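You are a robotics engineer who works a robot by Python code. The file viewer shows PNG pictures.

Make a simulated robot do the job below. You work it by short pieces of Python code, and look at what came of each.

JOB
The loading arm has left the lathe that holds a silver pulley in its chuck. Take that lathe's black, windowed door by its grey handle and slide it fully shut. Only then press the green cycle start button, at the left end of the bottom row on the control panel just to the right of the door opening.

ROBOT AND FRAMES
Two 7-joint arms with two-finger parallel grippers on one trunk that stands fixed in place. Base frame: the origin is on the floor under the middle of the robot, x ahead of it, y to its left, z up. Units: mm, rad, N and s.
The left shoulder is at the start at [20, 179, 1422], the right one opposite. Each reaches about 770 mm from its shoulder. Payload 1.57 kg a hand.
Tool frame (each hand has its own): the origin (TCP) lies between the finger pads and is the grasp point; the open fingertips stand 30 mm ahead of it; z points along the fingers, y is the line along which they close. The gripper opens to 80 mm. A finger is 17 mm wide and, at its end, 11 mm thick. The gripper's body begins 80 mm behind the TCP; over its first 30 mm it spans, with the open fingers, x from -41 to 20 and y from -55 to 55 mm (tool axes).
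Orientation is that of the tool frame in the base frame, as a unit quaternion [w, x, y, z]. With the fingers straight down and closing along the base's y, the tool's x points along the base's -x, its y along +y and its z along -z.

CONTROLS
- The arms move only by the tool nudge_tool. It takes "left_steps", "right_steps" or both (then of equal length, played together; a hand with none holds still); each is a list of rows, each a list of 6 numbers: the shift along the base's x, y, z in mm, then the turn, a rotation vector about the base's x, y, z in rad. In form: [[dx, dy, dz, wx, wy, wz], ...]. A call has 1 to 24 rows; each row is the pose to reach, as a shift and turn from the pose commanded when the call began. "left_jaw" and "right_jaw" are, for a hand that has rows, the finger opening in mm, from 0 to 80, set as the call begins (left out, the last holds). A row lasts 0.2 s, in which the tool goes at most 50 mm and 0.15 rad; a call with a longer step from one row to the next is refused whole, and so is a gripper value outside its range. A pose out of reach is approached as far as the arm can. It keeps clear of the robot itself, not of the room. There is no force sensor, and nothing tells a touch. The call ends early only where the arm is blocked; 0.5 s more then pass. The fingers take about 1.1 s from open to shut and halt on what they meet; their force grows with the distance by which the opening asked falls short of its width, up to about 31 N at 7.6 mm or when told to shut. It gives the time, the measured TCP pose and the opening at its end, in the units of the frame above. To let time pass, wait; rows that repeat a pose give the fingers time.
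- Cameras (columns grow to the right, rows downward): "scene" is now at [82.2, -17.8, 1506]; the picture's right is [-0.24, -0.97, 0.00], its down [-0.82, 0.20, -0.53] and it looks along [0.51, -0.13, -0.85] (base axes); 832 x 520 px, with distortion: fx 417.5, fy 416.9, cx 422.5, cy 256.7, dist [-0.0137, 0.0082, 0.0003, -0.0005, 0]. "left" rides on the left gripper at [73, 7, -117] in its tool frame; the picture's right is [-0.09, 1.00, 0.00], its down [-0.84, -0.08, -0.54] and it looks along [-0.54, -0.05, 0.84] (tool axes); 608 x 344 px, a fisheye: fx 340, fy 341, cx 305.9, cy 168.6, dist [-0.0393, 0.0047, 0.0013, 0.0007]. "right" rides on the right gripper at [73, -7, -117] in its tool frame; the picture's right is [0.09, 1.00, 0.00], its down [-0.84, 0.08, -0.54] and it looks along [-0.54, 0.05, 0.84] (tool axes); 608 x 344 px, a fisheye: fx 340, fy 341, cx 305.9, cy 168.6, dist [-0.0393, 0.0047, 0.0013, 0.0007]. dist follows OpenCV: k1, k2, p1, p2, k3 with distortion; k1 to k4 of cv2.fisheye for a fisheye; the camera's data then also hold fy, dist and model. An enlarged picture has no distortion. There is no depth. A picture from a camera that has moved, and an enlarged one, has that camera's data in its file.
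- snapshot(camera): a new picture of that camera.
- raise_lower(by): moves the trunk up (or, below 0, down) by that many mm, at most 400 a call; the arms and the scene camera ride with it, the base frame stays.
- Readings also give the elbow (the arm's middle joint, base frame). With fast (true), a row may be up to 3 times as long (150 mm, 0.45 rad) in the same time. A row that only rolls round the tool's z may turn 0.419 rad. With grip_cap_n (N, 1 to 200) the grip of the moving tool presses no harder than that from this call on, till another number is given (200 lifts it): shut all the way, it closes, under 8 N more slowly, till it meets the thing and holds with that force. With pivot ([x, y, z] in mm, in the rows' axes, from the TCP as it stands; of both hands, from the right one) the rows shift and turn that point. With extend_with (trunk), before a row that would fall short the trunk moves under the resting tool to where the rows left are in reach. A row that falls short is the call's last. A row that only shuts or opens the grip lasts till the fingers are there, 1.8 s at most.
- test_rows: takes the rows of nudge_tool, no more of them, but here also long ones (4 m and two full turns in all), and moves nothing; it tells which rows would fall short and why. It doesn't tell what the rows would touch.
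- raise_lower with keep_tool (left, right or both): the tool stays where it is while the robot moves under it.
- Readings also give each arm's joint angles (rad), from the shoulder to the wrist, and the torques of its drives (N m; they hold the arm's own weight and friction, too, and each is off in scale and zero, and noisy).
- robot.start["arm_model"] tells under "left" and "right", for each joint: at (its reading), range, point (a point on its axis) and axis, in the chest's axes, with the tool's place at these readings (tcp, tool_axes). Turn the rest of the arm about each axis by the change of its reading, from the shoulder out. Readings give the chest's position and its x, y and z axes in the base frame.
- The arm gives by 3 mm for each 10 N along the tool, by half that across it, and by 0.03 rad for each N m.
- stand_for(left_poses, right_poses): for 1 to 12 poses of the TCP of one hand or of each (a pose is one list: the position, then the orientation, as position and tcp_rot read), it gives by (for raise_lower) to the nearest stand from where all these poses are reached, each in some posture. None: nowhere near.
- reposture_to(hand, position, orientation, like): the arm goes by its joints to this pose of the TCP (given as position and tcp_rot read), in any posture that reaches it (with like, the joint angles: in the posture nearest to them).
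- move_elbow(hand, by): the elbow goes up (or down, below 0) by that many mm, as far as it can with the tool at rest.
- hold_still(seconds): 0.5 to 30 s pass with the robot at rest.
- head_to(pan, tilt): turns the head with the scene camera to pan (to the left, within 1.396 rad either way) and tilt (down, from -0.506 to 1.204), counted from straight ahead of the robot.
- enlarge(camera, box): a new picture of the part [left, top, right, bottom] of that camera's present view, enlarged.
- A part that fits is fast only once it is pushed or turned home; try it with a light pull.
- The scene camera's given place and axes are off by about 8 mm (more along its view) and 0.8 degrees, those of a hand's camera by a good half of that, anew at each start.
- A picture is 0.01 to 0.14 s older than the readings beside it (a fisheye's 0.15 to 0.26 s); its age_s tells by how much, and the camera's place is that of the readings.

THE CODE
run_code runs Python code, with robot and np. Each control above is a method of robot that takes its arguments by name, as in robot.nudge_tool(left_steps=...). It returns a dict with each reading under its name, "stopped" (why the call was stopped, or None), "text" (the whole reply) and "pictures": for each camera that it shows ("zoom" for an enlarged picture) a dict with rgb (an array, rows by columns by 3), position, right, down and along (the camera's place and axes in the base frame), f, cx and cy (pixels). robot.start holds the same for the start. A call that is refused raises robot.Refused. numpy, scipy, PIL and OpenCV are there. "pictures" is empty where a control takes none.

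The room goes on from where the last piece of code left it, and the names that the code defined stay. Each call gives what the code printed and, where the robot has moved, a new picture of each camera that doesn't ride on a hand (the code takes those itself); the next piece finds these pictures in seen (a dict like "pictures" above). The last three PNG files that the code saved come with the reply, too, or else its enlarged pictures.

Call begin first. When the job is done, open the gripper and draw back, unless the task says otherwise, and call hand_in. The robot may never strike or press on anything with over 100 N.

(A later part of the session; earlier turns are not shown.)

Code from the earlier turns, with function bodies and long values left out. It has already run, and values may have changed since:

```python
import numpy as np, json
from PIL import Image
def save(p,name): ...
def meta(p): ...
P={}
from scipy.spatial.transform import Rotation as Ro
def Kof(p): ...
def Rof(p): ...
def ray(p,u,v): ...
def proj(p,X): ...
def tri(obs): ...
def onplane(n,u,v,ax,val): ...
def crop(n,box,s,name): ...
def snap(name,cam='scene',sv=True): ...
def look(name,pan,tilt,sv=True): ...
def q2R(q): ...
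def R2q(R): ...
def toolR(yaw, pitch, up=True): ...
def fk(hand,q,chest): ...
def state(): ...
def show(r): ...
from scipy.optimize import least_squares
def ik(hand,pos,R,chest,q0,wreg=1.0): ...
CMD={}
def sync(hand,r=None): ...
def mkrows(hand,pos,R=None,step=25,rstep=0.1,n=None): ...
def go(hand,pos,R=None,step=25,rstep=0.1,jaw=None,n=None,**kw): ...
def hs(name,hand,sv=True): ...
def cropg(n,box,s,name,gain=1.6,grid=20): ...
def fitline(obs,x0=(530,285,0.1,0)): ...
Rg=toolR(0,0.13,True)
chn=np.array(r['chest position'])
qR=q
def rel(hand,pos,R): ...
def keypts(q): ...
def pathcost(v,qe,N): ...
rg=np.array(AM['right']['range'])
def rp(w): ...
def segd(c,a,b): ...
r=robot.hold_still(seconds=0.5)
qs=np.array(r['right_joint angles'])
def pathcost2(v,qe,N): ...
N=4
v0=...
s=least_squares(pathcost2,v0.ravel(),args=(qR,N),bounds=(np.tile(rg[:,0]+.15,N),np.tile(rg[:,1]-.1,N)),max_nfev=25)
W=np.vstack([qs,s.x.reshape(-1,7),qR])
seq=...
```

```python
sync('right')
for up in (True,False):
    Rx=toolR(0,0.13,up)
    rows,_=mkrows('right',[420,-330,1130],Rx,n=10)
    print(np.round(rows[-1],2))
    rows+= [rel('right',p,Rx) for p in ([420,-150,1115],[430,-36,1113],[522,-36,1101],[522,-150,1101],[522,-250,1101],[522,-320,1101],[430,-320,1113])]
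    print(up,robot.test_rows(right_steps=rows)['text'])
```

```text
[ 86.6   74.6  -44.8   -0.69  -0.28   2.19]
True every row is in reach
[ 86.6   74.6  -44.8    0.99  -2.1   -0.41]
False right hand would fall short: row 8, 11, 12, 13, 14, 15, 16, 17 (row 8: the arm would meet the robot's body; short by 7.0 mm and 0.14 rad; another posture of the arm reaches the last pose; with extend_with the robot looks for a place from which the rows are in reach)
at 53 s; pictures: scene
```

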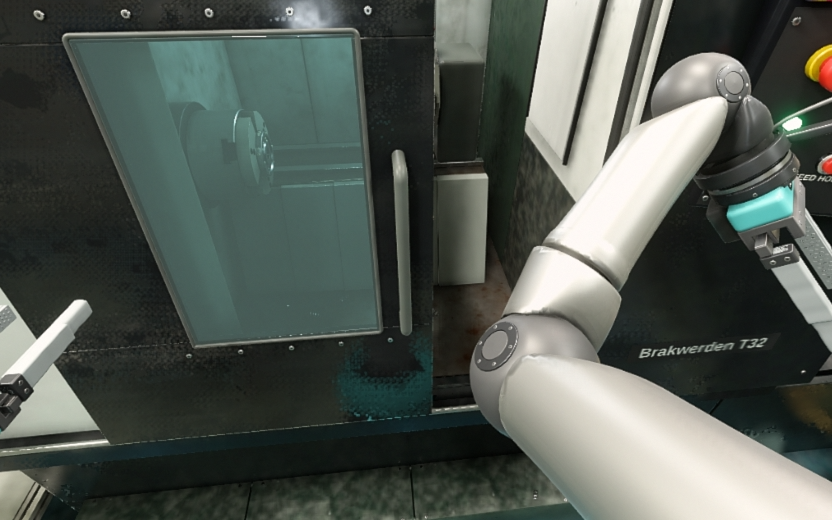

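```python
rows,_=mkrows('right',[420,-330,1130],Rg,n=24)
p0,R0=CMD['right']
print(max((p0+np.array(w[:3])-210*(Ro.from_rotvec(w[3:])*R0).apply([0,0,1]))[0] for w in rows))
r=go('right',[420,-330,1130],Rg,n=24); show(r)
hs('r2','right')
r=go('right',[430,-36,1113],Rg,step=35,jaw=60); print(r['right_joint angles'],r['right_elbow'])
hs('r3','right')
```

```text
421.9538959310058
right t 58.6 at [420.7, -329.8, 1131.3] err [0.7 0.2 1.3] [-0. -0.  0.] w 80.0 stopped None tq [1.04, 7.17, 5.1, 1.9, -0.2, -0.15, 0.09]
time_s 58.6
stopped None
left_position [399.8, 329.7, 1131.3]
left_tcp_rot [-0.002, 0.752, 0.001, 0.659]
left_width 60.0
left_joint angles [-0.072, 1.684, -0.735, 2.302, -0.88, -0.946, -0.848]
left_joint torques [4.38, 11.87, 4.01, 1.1, -0.3, -0.23, 0.07]
left_elbow [41.6, 469.7, 1334.7]
right_position [420.7, -329.8, 1131.3]
right_tcp_rot [0.0, 0.751, 0.002, 0.66]
right_width 80.0
right_joint angles [-0.574, 1.004, 0.215, 2.253, 2.78, 0.473, 1.332]
right_elbow [-37.1, -429.1, 1179.1]
chest position [-0.8, 1.0, 1321.1]
right t 61.5 at [431.3, -36.0, 1113.7] err [1.3 0.  0.7] [-0.  0.  0.] w 59.9 stopped None tq [4.2, -1.08, 2.04, 3.15, -0.31, -0.68, 0.07]
[0.113, 0.26, -0.813, 2.192, 2.311, 1.112, 0.93] [70.9, -233.1, 1039.8]
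at 62 s; pictures: scene, r2.png, r3.png
```

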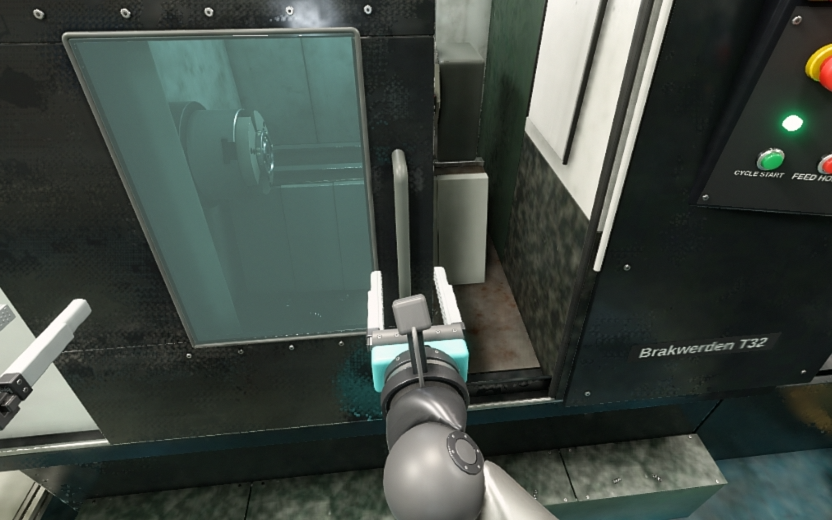

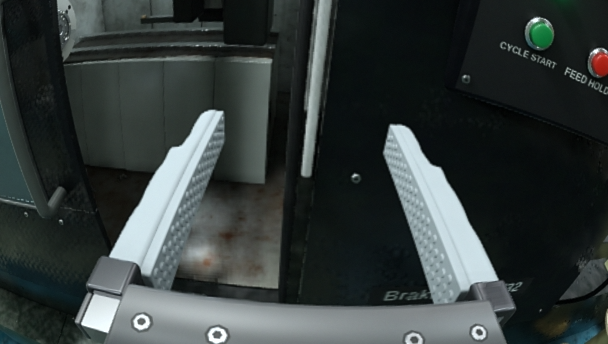

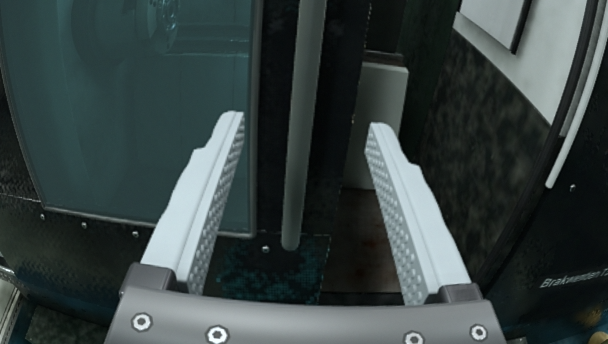

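```python
print('strip end',tri([('r2',307,176),('r3',549,186)]),tri([('r2',307,176),('r3',549,186),('sH',597,270),('l8',570,141)]))
print('screw',tri([('r2',355.5,178),('r3',573,188)]))
print('bar pred',proj(P['r3'],[[524+0.13*(z-1100),-36,z] for z in (1150,1100,1050,1000)]))
print('seal',fitline([('r2',302,20),('r2',294,130),('r2',287,230),('r3',588,35),('r3',545,150),('r3',487,265)],(580,-330,0.1,0)))
go('right',[485,-36,1106],Rg,step=15)
go('right',[522,-36,1101],Rg,step=10); hs('r4','right')
cropg('r2',(240,0,380,300),3,'c1.png')
```

```text
strip end (array([ 565. , -341.6, 1001. ]), [2.0, 2.0]) (array([ 565.8, -338. ,  999.3]), [4.0, 4.6, 8.7, 3.8])
screw (array([ 563.7, -389.8, 1003.2]), [1.2, 1.2])
bar pred [[314.54  17.58]
 [306.57  92.49]
 [299.85 157.72]
 [294.52 210.82]]
seal (array([ 591.28, -323.95,    0.1 ,    0.01]), array([-0.1,  0.3, -0.1,  1.6, -2.9,  1.2]))
right t 63.3 at [483.8, -34.3, 1106.5] err [-1.2  1.7  0.5] [-0.  0. -0.] w 59.9 stopped None tq [6.65, -1.89, 2.36, 3.03, -0.28, -0.5, -0.01]
right t 64.5 at [521.8, -35.5, 1101.5] err [-0.2  0.5  0.5] [-0.  0.  0.] w 59.9 stopped None tq [7.14, -1.94, 2.33, 3.13, -0.31, -0.56, 0.0]
at 65 s; pictures: scene, r4.png, c1.png
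```

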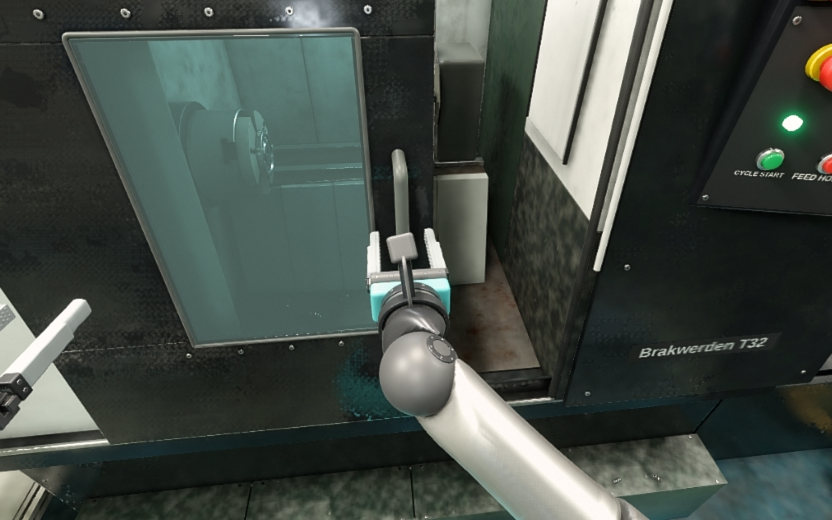

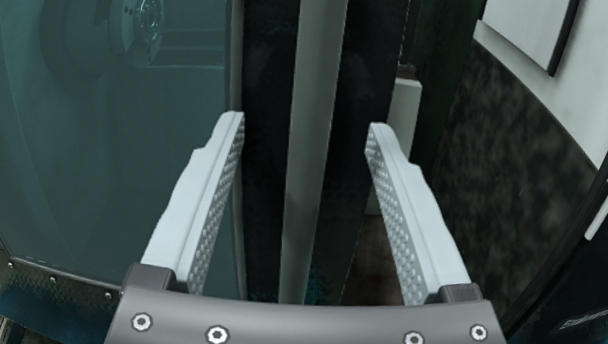

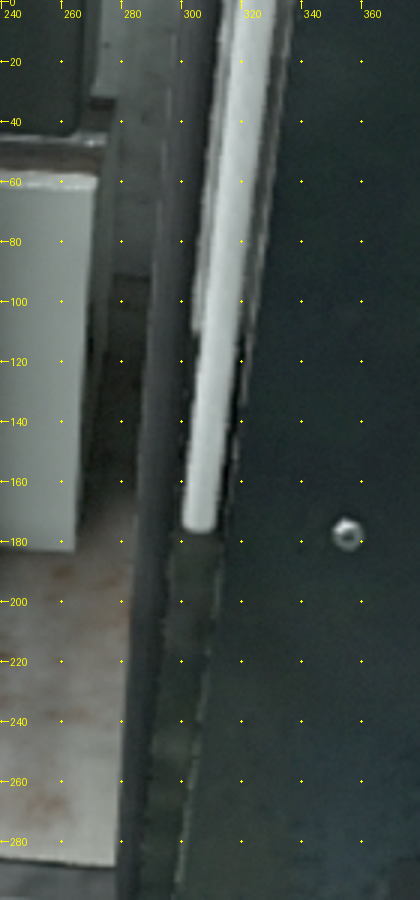

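```python
go('right',[522,-36,1101],Rg,jaw=0,n=1)
for y in (-60,-160,-250):
    r=go('right',[522,y,1101],Rg,step=10)
    if r['stopped'] or abs(r['right_position'][1]-y)>20: break
print(r['right_joint angles'])
hs('r5','right'); look('sI',-0.5,0.6,False)
```

```text
right t 66.0 at [521.3, -35.4, 1101.6] err [-0.7  0.6  0.6] [-0.  0.  0.] w 15.8 stopped None tq [6.97, -1.57, 2.3, 3.06, -0.34, -0.57, 0.07]
right t 67.1 at [522.9, -53.4, 1102.5] err [0.9 6.6 1.5] [0.   0.   0.02] w 15.8 stopped None tq [5.32, 2.16, 5.19, 2.17, -0.89, 1.33, -0.01]
right t 69.5 at [522.2, -152.5, 1103.3] err [0.2 7.5 2.3] [0.   0.   0.02] w 15.8 stopped None tq [5.3, 6.21, 7.19, 1.74, -0.9, 1.47, 0.02]
right t 71.7 at [522.3, -241.6, 1101.8] err [0.3 8.4 0.8] [0.   0.   0.02] w 15.8 stopped None tq [5.34, 8.48, 8.19, 0.16, -0.82, 1.72, 0.07]
[0.136, 0.766, -0.4, 1.969, 2.796, 0.606, 1.112]
at 74 s; pictures: scene, r5.png
```

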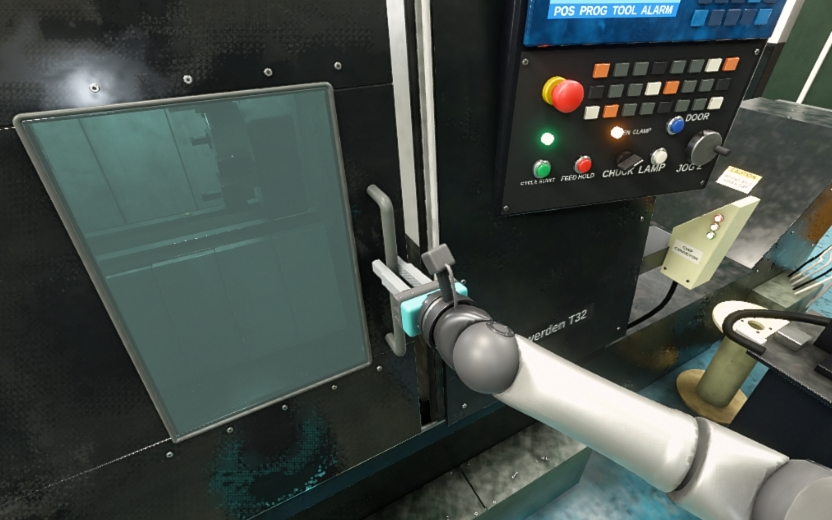

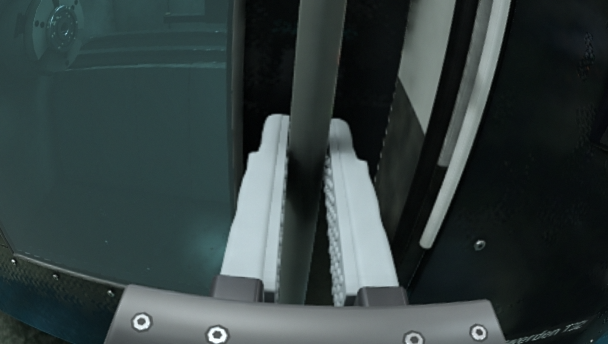

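```python
y=-250; prev=-241.6
while y>-330:
    y-=7
    r=go('right',[522,y,1101],Rg,step=4)
    cur=r['right_position'][1]
    if r['stopped'] or cur-y>17: break
hs('r6','right')
```

```text
right t 74.8 at [521.2, -248.2, 1102.3] err [-0.8  8.8  1.3] [0.   0.   0.02] w 15.9 stopped None tq [5.3, 9.46, 8.99, -0.19, -0.81, 1.82, 0.1]
right t 75.6 at [522.1, -253.7, 1103.3] err [ 0.1 10.3  2.3] [0.   0.   0.01] w 15.9 stopped None tq [5.73, 9.15, 8.17, -0.59, -0.7, 2.36, -0.01]
right t 76.5 at [522.0, -261.6, 1101.8] err [0.  9.4 0.8] [0.   0.   0.02] w 15.9 stopped None tq [4.62, 9.65, 7.63, -0.57, -0.48, 2.23, -0.1]
right t 77.3 at [521.8, -269.1, 1103.0] err [-0.2  8.9  2. ] [0.   0.   0.01] w 15.9 stopped None tq [5.33, 10.39, 8.56, -0.39, -0.67, 1.96, 0.08]
right t 77.9 at [522.9, -270.0, 1101.8] err [ 0.9 15.   0.8] [0.   0.   0.02] w 15.9 stopped None tq [5.59, 12.83, 10.18, -2.25, -0.7, 3.85, 0.01]
right t 78.5 at [523.0, -270.1, 1101.8] err [ 1.  21.9  0.8] [ 0.01 -0.    0.03] w 15.9 stopped None tq [4.12, 15.78, 12.72, -4.62, -0.76, 5.7, 0.16]
at 79 s; pictures: scene, r6.png
```

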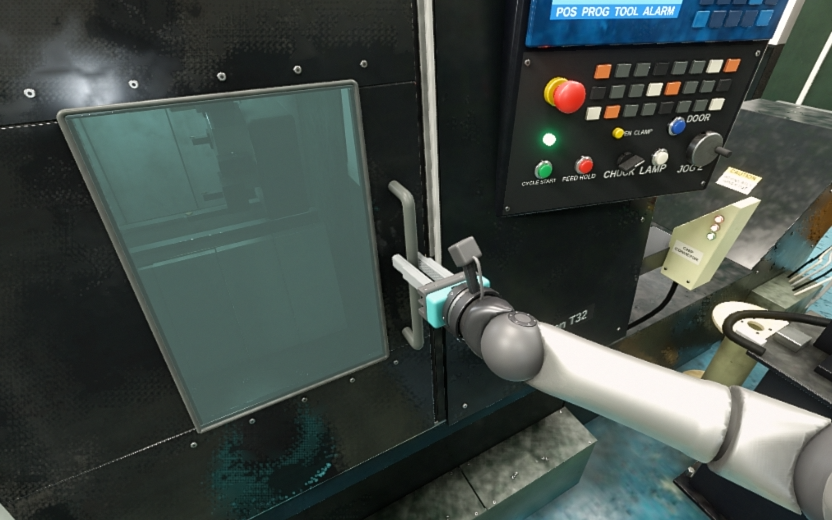

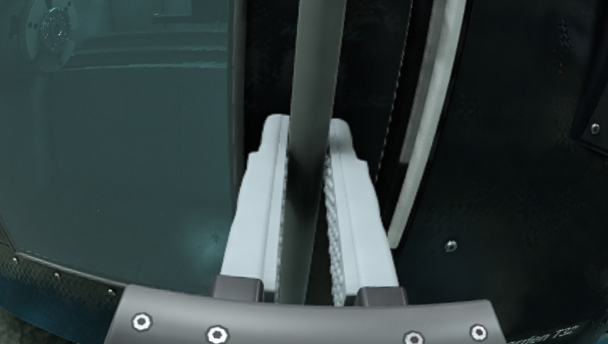

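```python
go('right',[522,-280,1101],Rg,step=4)
r=robot.enlarge(camera='scene',box=[380,330,520,440]); save(r['pictures']['zoom'],'z1.png')
look('sJ',-0.45,-0.1,False)
r=robot.enlarge(camera='scene',box=[340,60,560,260]); save(r['pictures']['zoom'],'z2.png')
```

```text
right t 79.9 at [522.9, -270.0, 1101.8] err [ 0.9 10.   0.8] [0.   0.   0.02] w 15.9 stopped None tq [5.92, 10.07, 8.13, -0.86, -0.52, 2.59, -0.09]
at 82 s; pictures: scene, z1.png, z2.png
```

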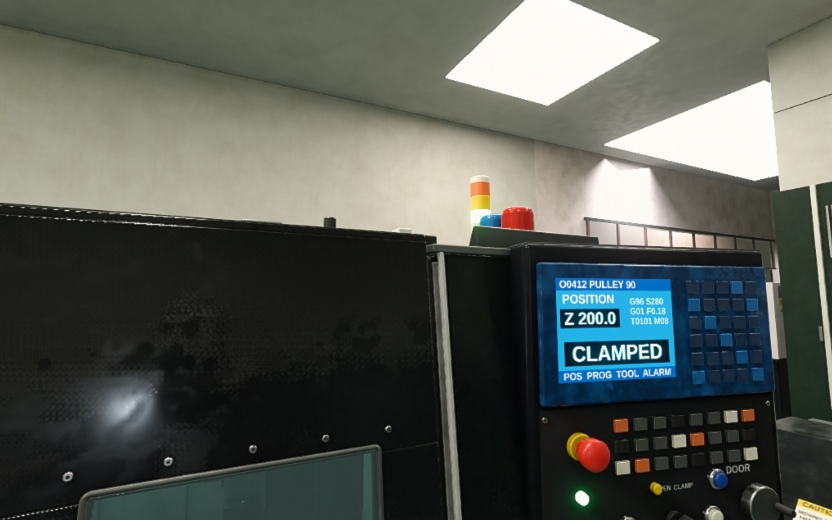

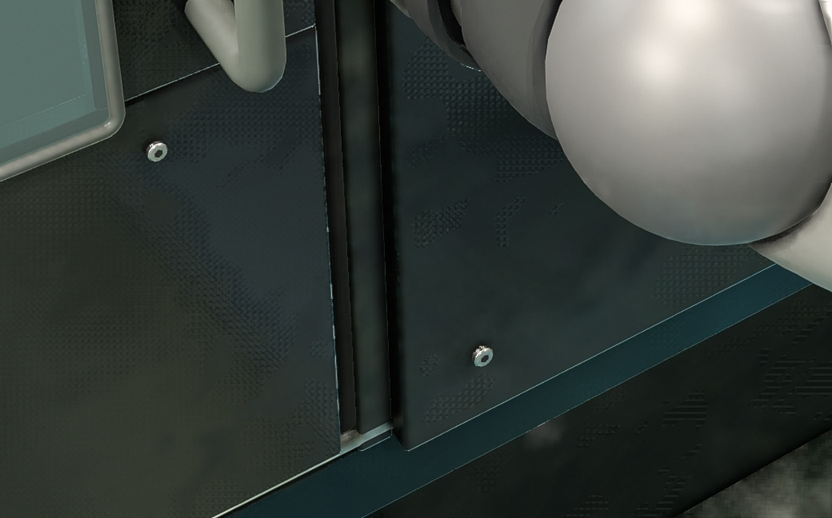

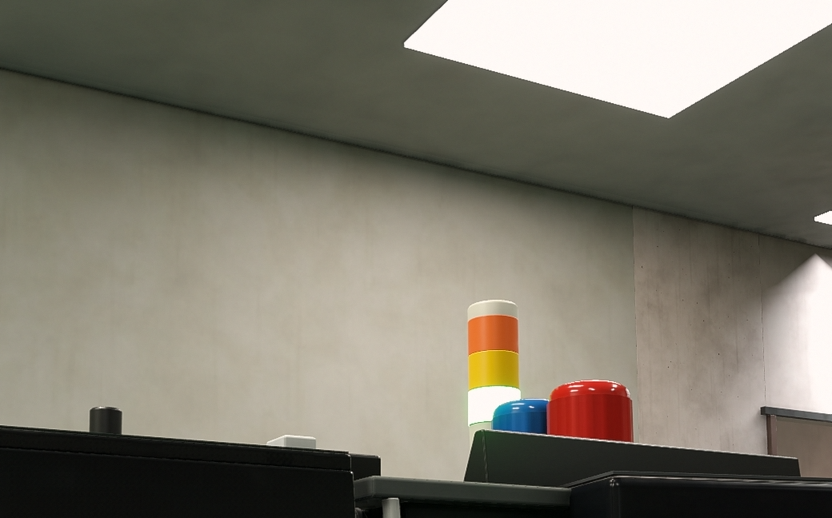

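```python
go('right',[522,-272,1101],Rg,step=4)
go('right',[522,-272,1101],Rg,jaw=55,n=1)
go('right',[440,-272,1112],Rg,step=15)
go('right',[440,-325,1130],Rg,step=20); hs('r7','right')
r=robot.enlarge(camera='right',box=[240,0,400,200]); z=r['pictures']['zoom']['rgb']; Image.fromarray((255*(z/255.)**(1/1.8)).astype(np.uint8)).save('z1.png')
look('sK',-0.5,0.6,False)
r=robot.enlarge(camera='scene',box=[360,40,500,220]); z=r['pictures']['zoom']['rgb']; Image.fromarray((255*(z/255.)**(1/1.8)).astype(np.uint8)).save('z2.png')
```

```text
right t 82.5 at [522.8, -270.0, 1101.8] err [0.8 2.  0.8] [0.   0.   0.01] w 15.7 stopped None tq [6.01, 6.4, 5.23, 1.44, -0.33, 0.31, -0.1]
right t 83.5 at [520.1, -272.3, 1103.2] err [-1.9 -0.3  2.2] [0. 0. 0.] w 54.9 stopped None tq [6.03, 6.01, 5.03, 1.92, -0.26, -0.26, 0.04]
right t 85.2 at [439.0, -271.6, 1113.2] err [-1.   0.4  1.2] [0. 0. 0.] w 54.9 stopped None tq [2.96, 6.8, 4.36, 2.21, -0.37, -0.04, -0.01]
right t 86.3 at [440.0, -323.8, 1132.6] err [0.  1.2 2.6] [0. 0. 0.] w 54.9 stopped None tq [2.46, 7.09, 5.12, 1.57, -0.31, 0.14, -0.02]
at 89 s; pictures: scene, r7.png, z1.png, z2.png
```

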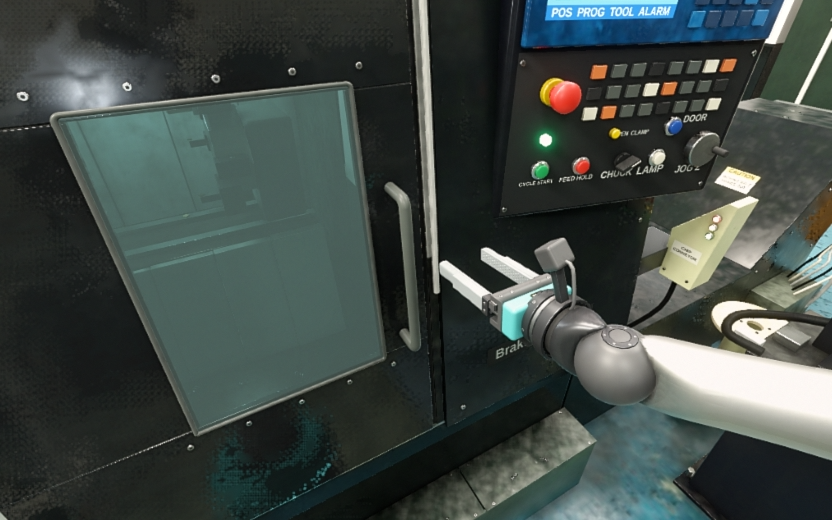

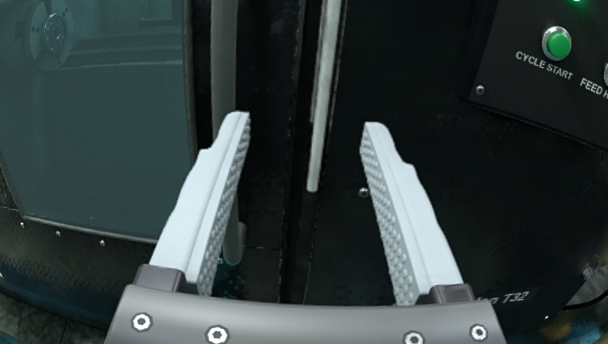

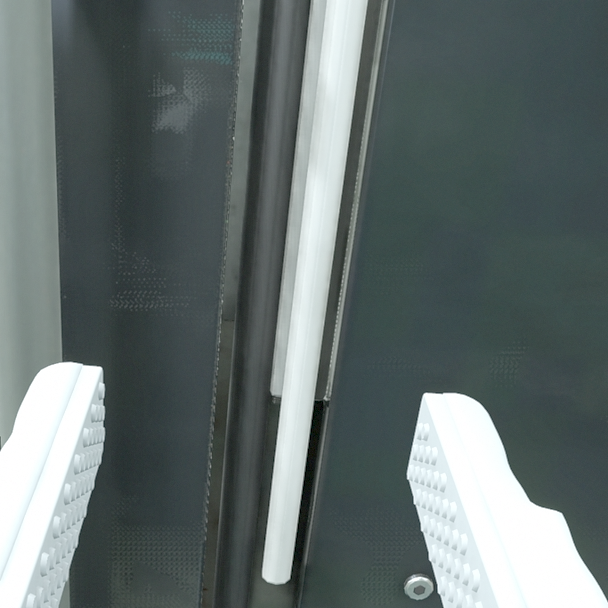

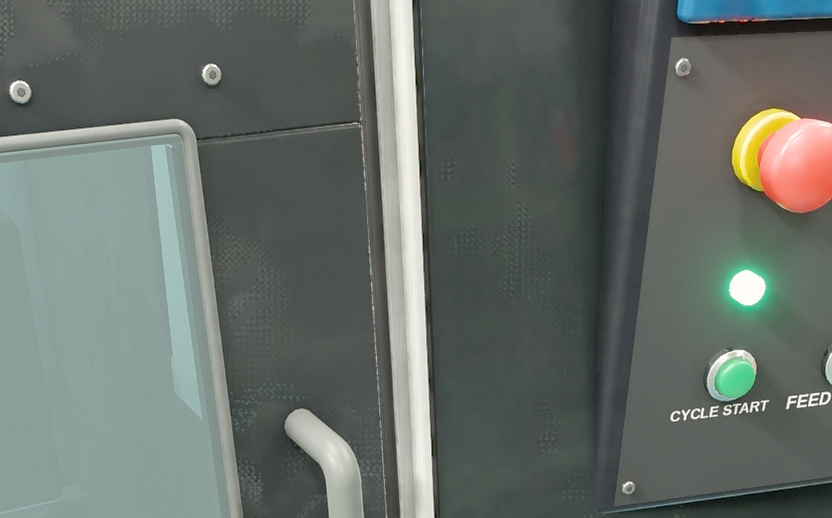

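```python
def zoom(cam,box,name,g=1.8):
    r=robot.enlarge(camera=cam,box=box); P[name]=r['pictures']['zoom']; z=P[name]['rgb']; Image.fromarray((255*(z/255.)**(1/g)).astype(np.uint8)).save(name+'.png')
go('right',[440,-375,1130],Rg,step=20); hs('r8','right',False)
uv=proj(P['r8'],[580,-318,1110])[0]; print(uv)
zoom('right',[int(uv[0]-45),int(uv[1]-60),int(uv[0]+45),int(uv[1]+60)],'za')
go('right',[440,-312,1130],Rg,step=20); hs('r9','right',False)
uv=proj(P['r9'],[580,-318,1110])[0]; print(uv)
zoom('right',[int(uv[0]-45),int(uv[1]-60),int(uv[0]+45),int(uv[1]+60)],'zb')
go('right',[440,-335,1130],Rg,step=20); hs('r10','right',False)
uv=proj(P['r10'],[580,-318,1110])[0]; print(uv)
zoom('right',[int(uv[0]-45),int(uv[1]-60),int(uv[0]+45),int(uv[1]+60)],'zc')
for n in ('za','zb','zc'): print(meta(P[n]))
```

```text
right t 89.7 at [439.7, -375.7, 1133.0] err [-0.3 -0.7  3. ] [0. 0. 0.] w 54.9 stopped None tq [2.39, 8.01, 5.45, 1.48, -0.18, 0.17, 0.05]
[235.64  68.69]
right t 91.4 at [439.9, -310.6, 1131.1] err [-0.1  1.4  1.1] [-0.  0. -0.] w 54.9 stopped None tq [2.04, 7.52, 5.56, 1.57, -0.21, -0.05, 0.04]
[314.46  72.95]
right t 92.7 at [438.8, -333.5, 1131.4] err [-1.2  1.5  1.4] [0. 0. 0.] w 54.9 stopped None tq [3.03, 7.07, 5.06, 1.21, -0.28, 0.17, 0.0]
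[287.14  69.58]
{'position': array([ 331.8, -367.9, 1221.5]), 'right': array([ 0.01, -1.  ,  0.09]), 'down': array([-0.65, -0.08, -0.76]), 'along': array([ 0.76, -0.05, -0.64]), 'f': 1443.1, 'cx': 642.0, 'cy': 780.6, 'age_s': 0.162}
{'position': array([ 332.9, -304.4, 1220.3]), 'right': array([ 0.01, -1.  ,  0.09]), 'down': array([-0.65, -0.08, -0.76]), 'along': array([ 0.76, -0.05, -0.65]), 'f': 1532.5, 'cx': 263.1, 'cy': 772.8, 'age_s': 0.166}
{'position': array([ 333.1, -326.5, 1219.4]), 'right': array([ 0.01, -1.  ,  0.09]), 'down': array([-0.65, -0.08, -0.76]), 'along': array([ 0.76, -0.05, -0.65]), 'f': 1515.4, 'cx': 397.9, 'cy': 785.2, 'age_s': 0.169}
at 93 s; pictures: scene, za.png, zb.png, zc.png
```

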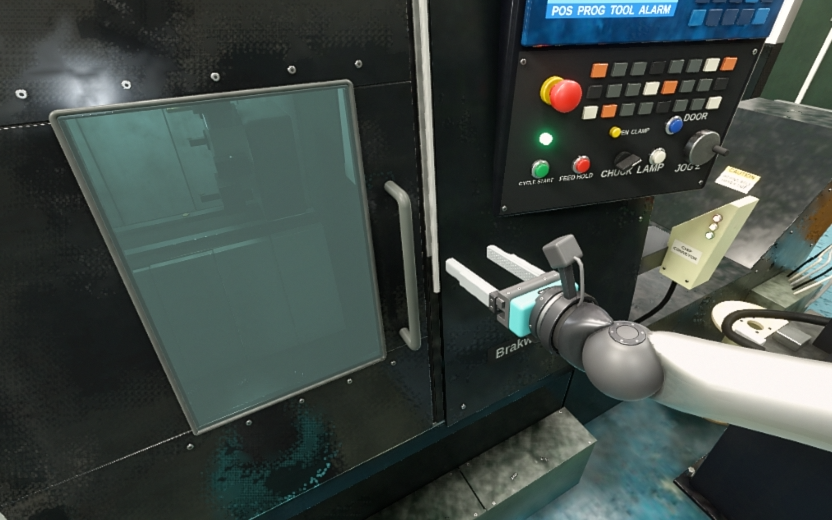

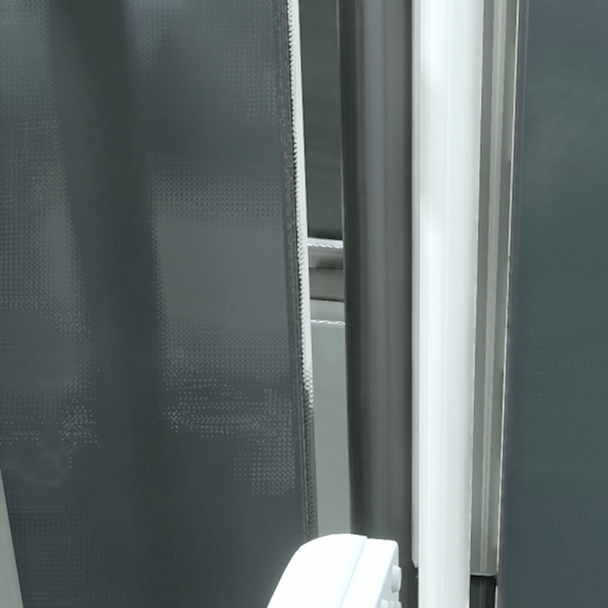

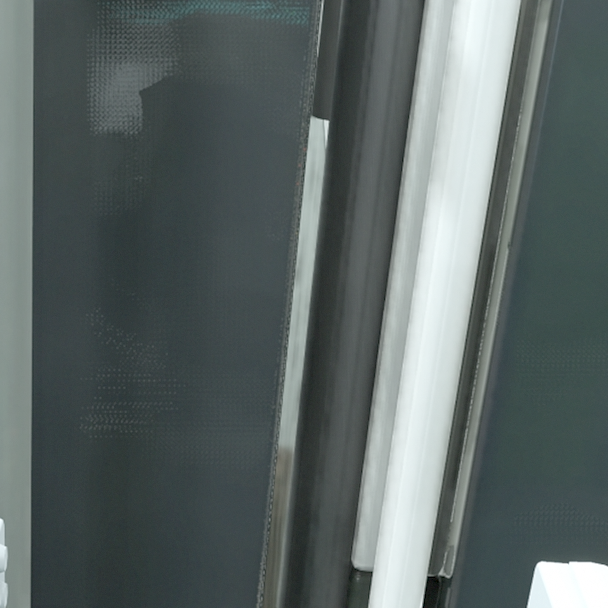

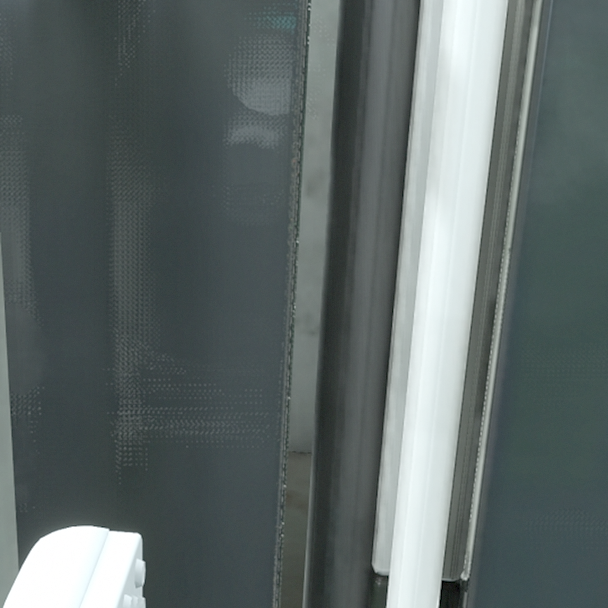

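```python
r=robot.raise_lower(by=190); print(r['chest position'],r['right_position'],r['left_position'])
look('sL',-0.45,0.0,False)
print(meta(P['sL']))
uv=proj(P['sL'],[720,-320,1640])[0]; print(uv)
zoom('scene',[int(uv[0]-120),int(uv[1]-70),int(uv[0]+100),int(uv[1]+70)],'za',1.4)
```

```text
[-0.5, -0.3, 1511.3] [438.9, -333.0, 1319.8] [400.0, 329.8, 1320.5]
{'position': array([ 100.4,  -43.8, 1692.4]), 'right': array([-0.44, -0.9 ,  0.  ]), 'down': array([-0.,  0., -1.]), 'along': array([ 0.9 , -0.44, -0.  ]), 'f': 417.5, 'cx': 422.5, 'cy': 256.7, 'fy': 416.9, 'dist': array([-0.01,  0.01,  0.  , -0.  ,  0.  ]), 'model': 'radial', 'age_s': 0.019}
[409.26 288.73]
at 98 s; pictures: scene, za.png
```

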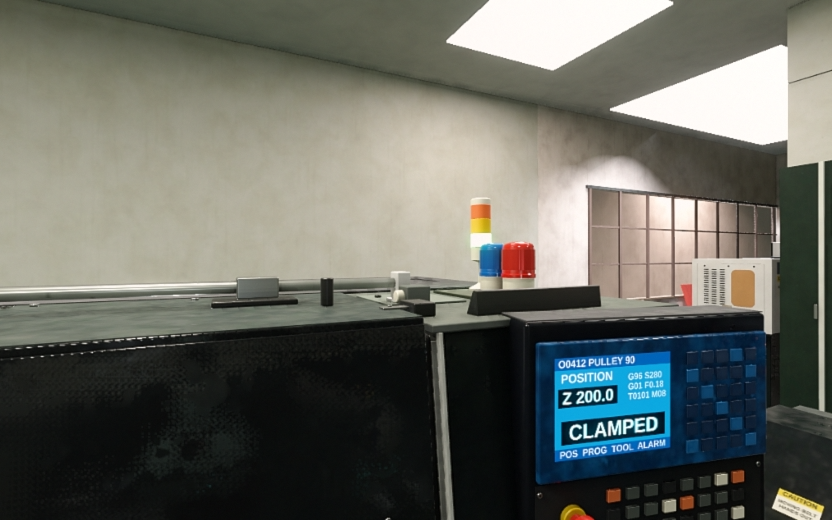

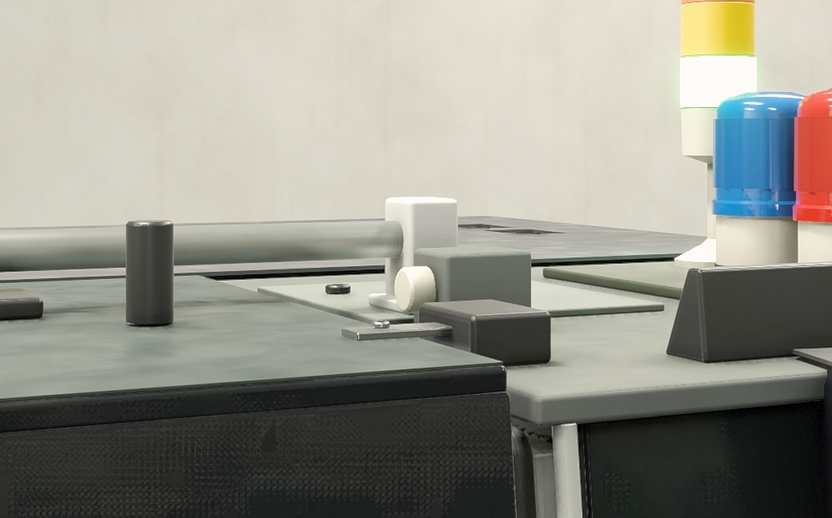

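```python
zoom('scene',[375,285,455,335],'zb',1.4)
r=robot.raise_lower(by=-190); print(r['chest position'],r['right_position'],r['left_position'])
sync('right'); 
go('right',[440,-270,1112],Rg,step=20,jaw=55)
go('right',[500,-270,1104],Rg,step=15)
go('right',[522,-270,1101],Rg,step=10)
look('sM',-0.5,0.6,False); snap('r11','right')
```

```text
[0.1, 0.1, 1324.3] [438.4, -333.6, 1133.1] [401.4, 329.4, 1132.5]
right t 102.7 at [440.1, -268.4, 1110.5] err [ 0.1  1.6 -1.5] [0. 0. 0.] w 54.9 stopped None tq [3.49, 6.31, 4.33, 1.62, -0.29, -0.18, -0.02]
right t 104.1 at [502.4, -269.7, 1102.0] err [ 2.4  0.3 -2. ] [0. 0. 0.] w 54.9 stopped None tq [5.58, 6.26, 4.76, 1.84, -0.26, -0.24, -0.01]
right t 105.0 at [524.5, -269.4, 1100.4] err [ 2.5  0.6 -0.6] [0. 0. 0.] w 54.9 stopped None tq [5.23, 6.69, 5.09, 2.14, -0.28, -0.16, 0.01]
at 107 s; pictures: scene, zb.png, r11.png
```

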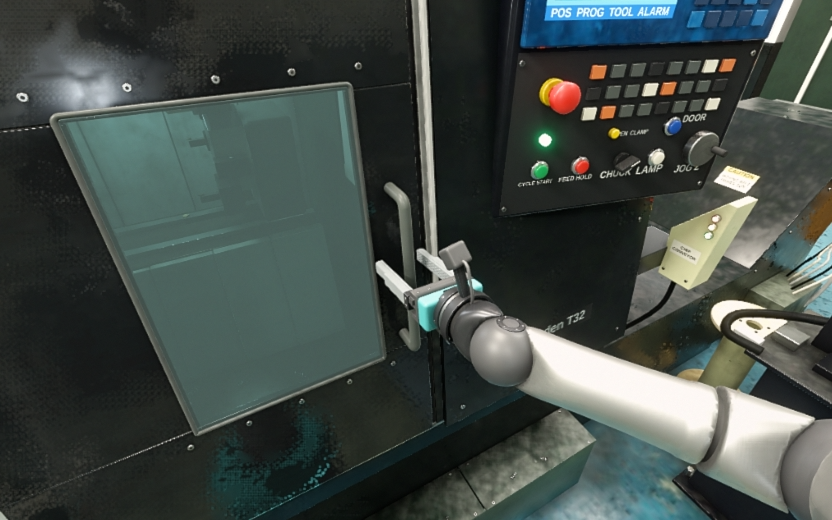

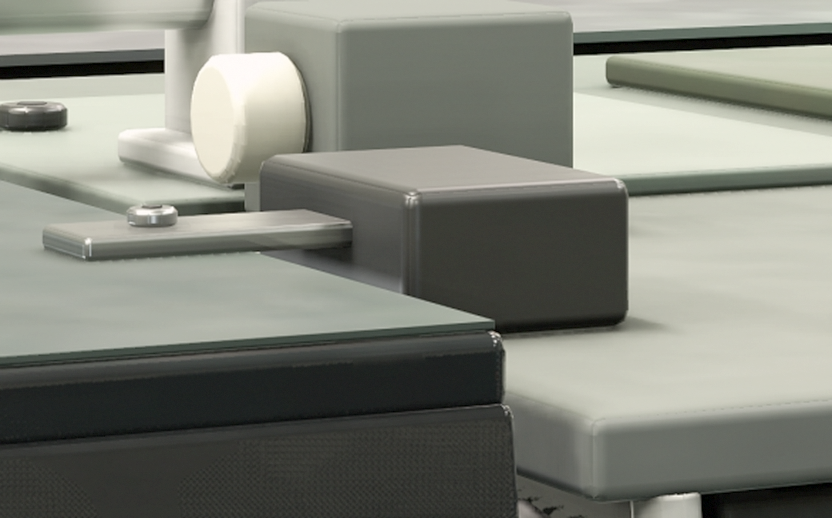

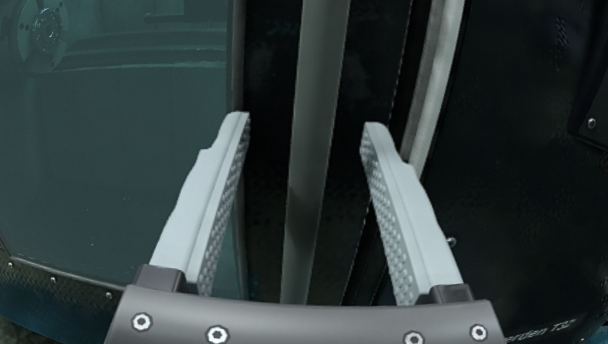

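```python
go('right',[521,-270,1101],Rg,jaw=0,n=1)
for y in (-280,-288,-293,-298,-302):
    r=go('right',[521,y,1101],Rg,step=3)
    if r['stopped']: break
r=robot.hold_still(seconds=0.7); print(r['right_position'],r['right_joint torques'])
snap('r12','right')
if r['right_position'][1]>-273:
    sync_y=r['right_position'][1]
    print('no further travel')
```

```text
right t 107.6 at [521.9, -270.4, 1099.9] err [ 0.9 -0.4 -1.1] [0. 0. 0.] w 15.8 stopped None tq [6.4, 5.79, 4.64, 2.23, -0.27, -0.24, -0.06]
right t 108.6 at [522.0, -270.4, 1099.9] err [ 1.   9.6 -1.1] [0.   0.   0.01] w 15.8 stopped None tq [4.94, 10.8, 8.18, -1.5, -0.34, 2.47, 0.2]
right t 109.4 at [522.1, -270.5, 1099.8] err [ 1.1 17.5 -1.2] [0.   0.   0.03] w 15.8 stopped None tq [5.31, 14.93, 10.96, -3.93, -0.5, 4.93, 0.22]
right t 110.0 at [522.2, -270.5, 1099.8] err [ 1.2 22.5 -1.2] [0.01 0.   0.03] w 15.8 stopped None tq [5.29, 16.75, 13.03, -5.84, -0.62, 6.35, 0.28]
right t 110.7 at [522.3, -270.6, 1099.8] err [ 1.3 27.4 -1.2] [0.01 0.   0.05] w 15.8 stopped None tq [5.07, 19.57, 14.69, -7.69, -0.62, 8.17, 0.26]
right t 111.3 at [522.3, -270.6, 1099.8] err [ 1.3 31.4 -1.2] [0.01 0.   0.06] w 15.8 stopped None tq [3.61, 20.9, 16.01, -8.55, -0.82, 9.25, 0.36]
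[522.3, -270.6, 1099.8] [4.03, 20.56, 16.16, -8.82, -0.73, 9.31, 0.26]
no further travel
at 112 s; pictures: scene, r12.png
```

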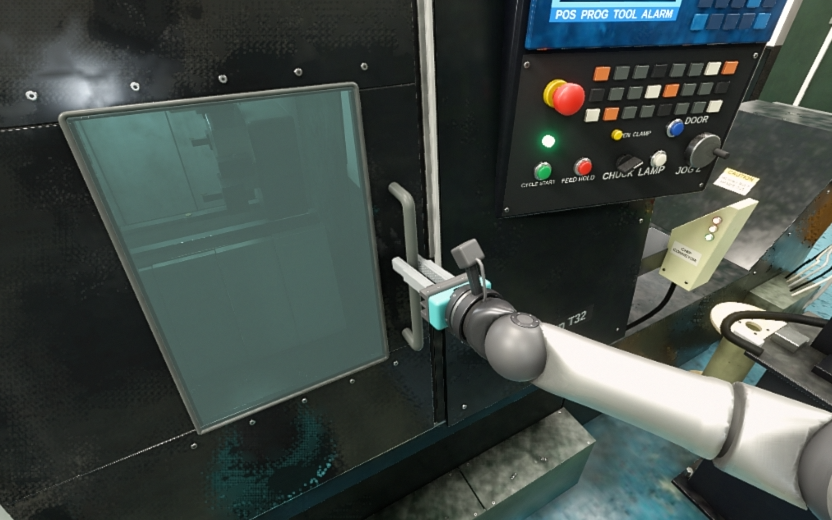

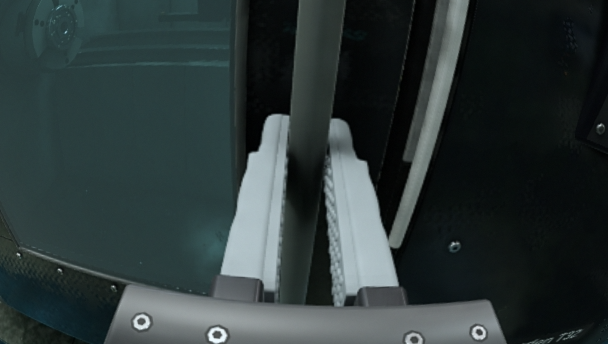

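```python
go('right',[521,-272,1101],Rg,step=5)
go('right',[521,-272,1101],Rg,jaw=55,n=1)
go('right',[420,-272,1114],Rg,step=15)
Rv=toolR(-0.25,-0.1,True)
rows,_=mkrows('right',[410,-420,1220],Rv); print(robot.test_rows(right_steps=rows)['text'])
go('right',[410,-420,1220],Rv,jaw=80); hs('p1','right')
r=go('right',[400,-560,1220],toolR(-0.1,-0.1,True)); hs('p2','right'); print(r['right_joint angles'],r['right_elbow'])
```

```text
right t 113.5 at [522.0, -270.4, 1099.9] err [ 1.   1.6 -1.1] [0.   0.   0.01] w 15.8 stopped None tq [6.16, 7.19, 5.49, 1.22, -0.3, 0.55, -0.01]
right t 114.5 at [521.1, -270.0, 1100.7] err [ 0.1  2.  -0.3] [-0.  0.  0.] w 54.8 stopped None tq [6.24, 5.91, 5.1, 2.1, -0.28, -0.26, 0.07]
right t 116.3 at [420.7, -269.5, 1112.3] err [ 0.7  2.5 -1.7] [-0.  0.  0.] w 54.8 stopped None tq [2.18, 6.73, 4.56, 2.02, -0.4, 0.02, 0.11]
every row is in reach
right t 118.3 at [412.3, -421.4, 1217.8] err [ 2.3 -1.4 -2.2] [-0.    0.01 -0.  ] w 79.5 stopped None tq [1.54, 6.79, 5.12, 1.36, -0.37, 0.22, -0.02]
right t 120.4 at [401.1, -558.6, 1219.0] err [ 1.1  1.4 -1. ] [-0.  0. -0.] w 79.5 stopped None tq [0.39, 10.32, 5.2, 1.51, 0.17, 0.25, 0.09]
[-0.538, 0.894, 0.775, 1.672, 2.375, -0.274, 1.806] [-50.6, -419.9, 1170.4]
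at 121 s; pictures: scene, p1.png, p2.png
```

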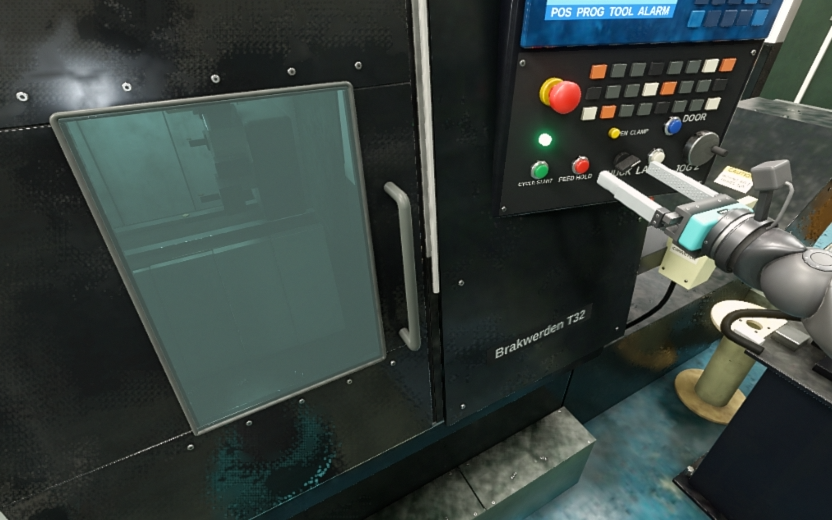

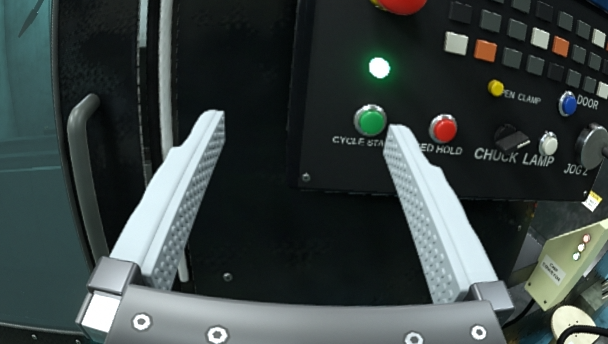

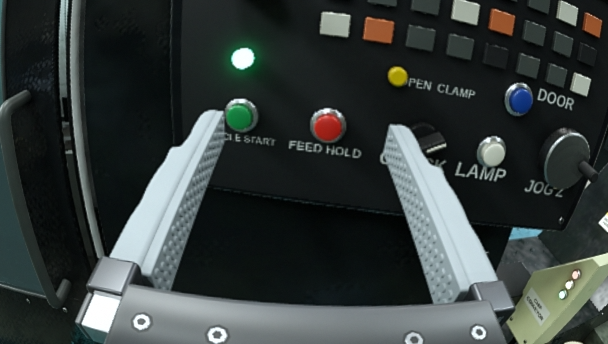

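```python
def blob(n,u,v,kind,rad=18):
    a=P[n]['rgb'].astype(float); yy,xx=np.mgrid[:a.shape[0],:a.shape[1]]
    R_,G,B=a[...,0],a[...,1],a[...,2]
    m={'g':(G>R_+35)&(G>B+15),'r':(R_>G+60)&(R_>B+60),'b':(B>R_+50)&(B>G+30),'y':(R_>B+60)&(G>B+50),'w':(R_>215)&(G>215)&(B>215)}[kind]&((xx-u)**2+(yy-v)**2<rad**2)
    return (n,float(xx[m].mean()),float(yy[m].mean()))
F={}
F['green']=[blob('p1',372,122,'g'),blob('p2',239,117,'g'),blob('r2',541,35,'g'),blob('r7',559,45,'g')]
F['red']=[blob('p1',445,130,'r'),blob('p2',327,127,'r')]
F['blue']=[blob('p1',570,104,'b'),blob('p2',520,100,'b')]
F['yellow']=[blob('p1',497,88,'y'),blob('p2',397,76,'y')]
F['lamp']=[blob('p1',379,68,'w'),blob('p2',243,58,'w')]
F['orange']=[blob('p1',486,50,'r'),blob('p2',378,30,'r')]
F['orange2']=[blob('p1',561,46,'r'),blob('p2',502,22,'r')]
F['screw']=[('p1',306,177),('r2',466,79),('r7',480,90)]
for k,o in F.items(): print(k,tri(o),[(round(u,1),round(v,1)) for n,u,v in o])
print(tri(F['green'][:2]))
for k,(n,u,v) in {'green':('sM',541,171),'red':('sM',582,166),'blue':('sM',675,127)}.items(): print(k,proj(P['sM'],tri(F[k])[0]),(u,v))
r=robot.hold_still(seconds=0.5); p=np.array(r['right_position']); R=q2R(r['right_tcp_rot'])
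print(proj(P['p2'],[p+R.apply([x,y,30]) for y in (-40,40) for x in (8.5,-8.5)]))
cropg('p2',(190,30,420,180),5,'c1.png',1.2,10)
```

```text
green (array([ 552.6, -521.9, 1186.4]), [0.2, 0.1, 0.2, 0.4]) [(370.8, 121.2), (238.9, 116.2), (540.6, 34.3), (558.1, 44.2)]
red (array([ 535.3, -594.8, 1187.1]), [0.0, 0.0]) [(444.6, 129.5), (327.3, 126.7)]
blue (array([ 497.4, -752.4, 1240.6]), [0.0, 0.0]) [(569.3, 104.3), (520.5, 100.0)]
yellow (array([ 527.5, -644. , 1237.1]), [0.0, 0.0]) [(495.7, 87.3), (397.1, 75.6)]
lamp (array([ 555.4, -522.6, 1235.9]), [0.1, 0.1]) [(378.8, 67.3), (242.4, 58.0)]
orange (array([ 534.8, -625.2, 1270.6]), [0.2, 0.2]) [(485.1, 50.3), (378.1, 29.7)]
orange2 (array([ 511.6, -724.2, 1300.9]), [0.1, 0.1]) [(560.3, 46.1), (501.3, 21.7)]
screw (array([ 573.8, -473.6, 1120.2]), [0.0, 0.1, 0.2]) [(306, 177), (466, 79), (480, 90)]
(array([ 552.6, -521.8, 1186.6]), [0.1, 0.1])
green [[546.41 167.38]] (541, 171)
red [[587.56 162.38]] (582, 166)
blue [[680.71 122.16]] (675, 127)
[[222.8  110.01]
 [223.48 141.23]
 [388.19 124.29]
 [381.35 154.28]]
at 121 s; pictures: scene, c1.png
```

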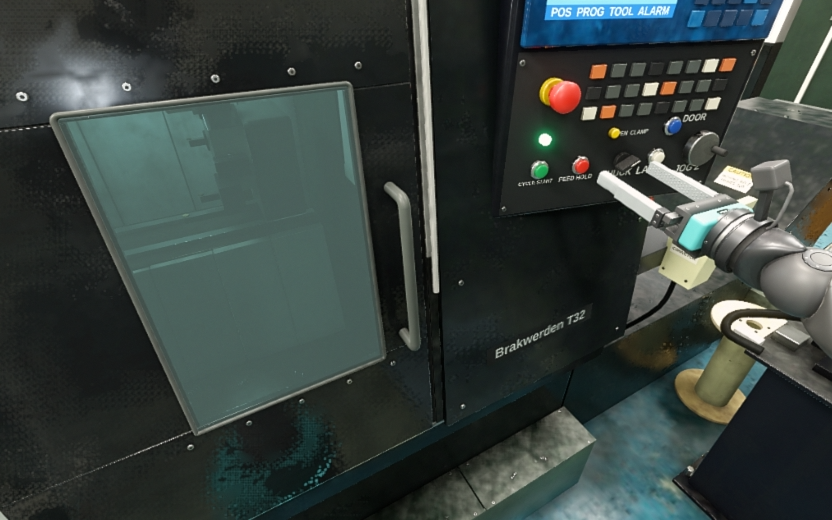

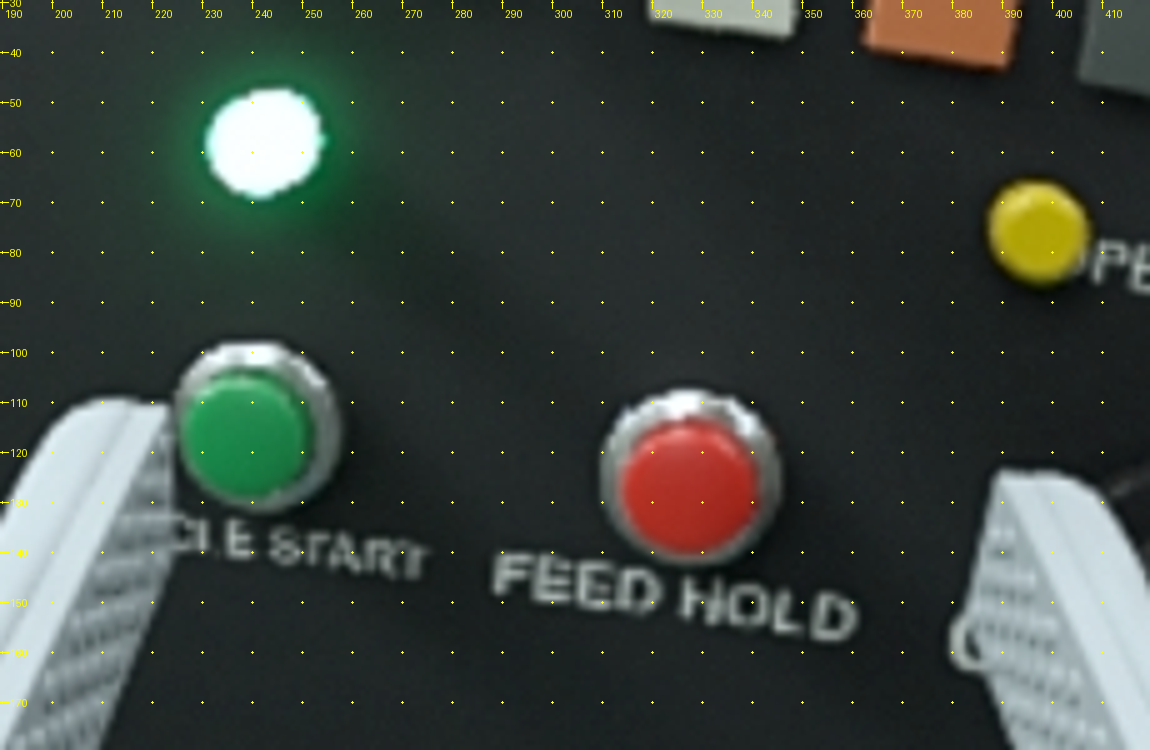

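```python
Rb=toolR(-0.233,0,True); nb=Rb.apply([0,0,1]); B=np.array([552.0,-521.8,1186.3])
rows=[rel('right',B-nb*(30+d),Rb) for d in (70,20,0,-12)]
print(robot.test_rows(right_steps=rows)['text'])
go('right',B-nb*100,Rb,jaw=0,step=15)
robot.hold_still(seconds=0.8)
r=go('right',B-nb*50,Rb,step=10); print(r['right_joint angles'])
hs('p3','right')
print(proj(P['p3'],B))
zoom('scene',[490,110,650,230],'za',1.2)
```

```text
every row is in reach
right t 123.1 at [455.5, -498.6, 1184.1] err [ 0.8  0.1 -2.2] [-0. -0.  0.] w 0.0 stopped None tq [2.97, 9.46, 6.01, 0.84, -0.2, 0.12, 0.1]
right t 125.5 at [503.1, -508.7, 1184.2] err [-0.3  1.6 -2.1] [-0.01 -0.    0.  ] w 0.0 stopped None tq [3.9, 11.44, 6.3, 0.74, -0.07, 0.22, 0.08]
[-0.166, 1.251, 0.009, 1.653, 2.412, 0.332, 1.984]
[[307.09 111.43]]
at 126 s; pictures: scene, p3.png, za.png
```

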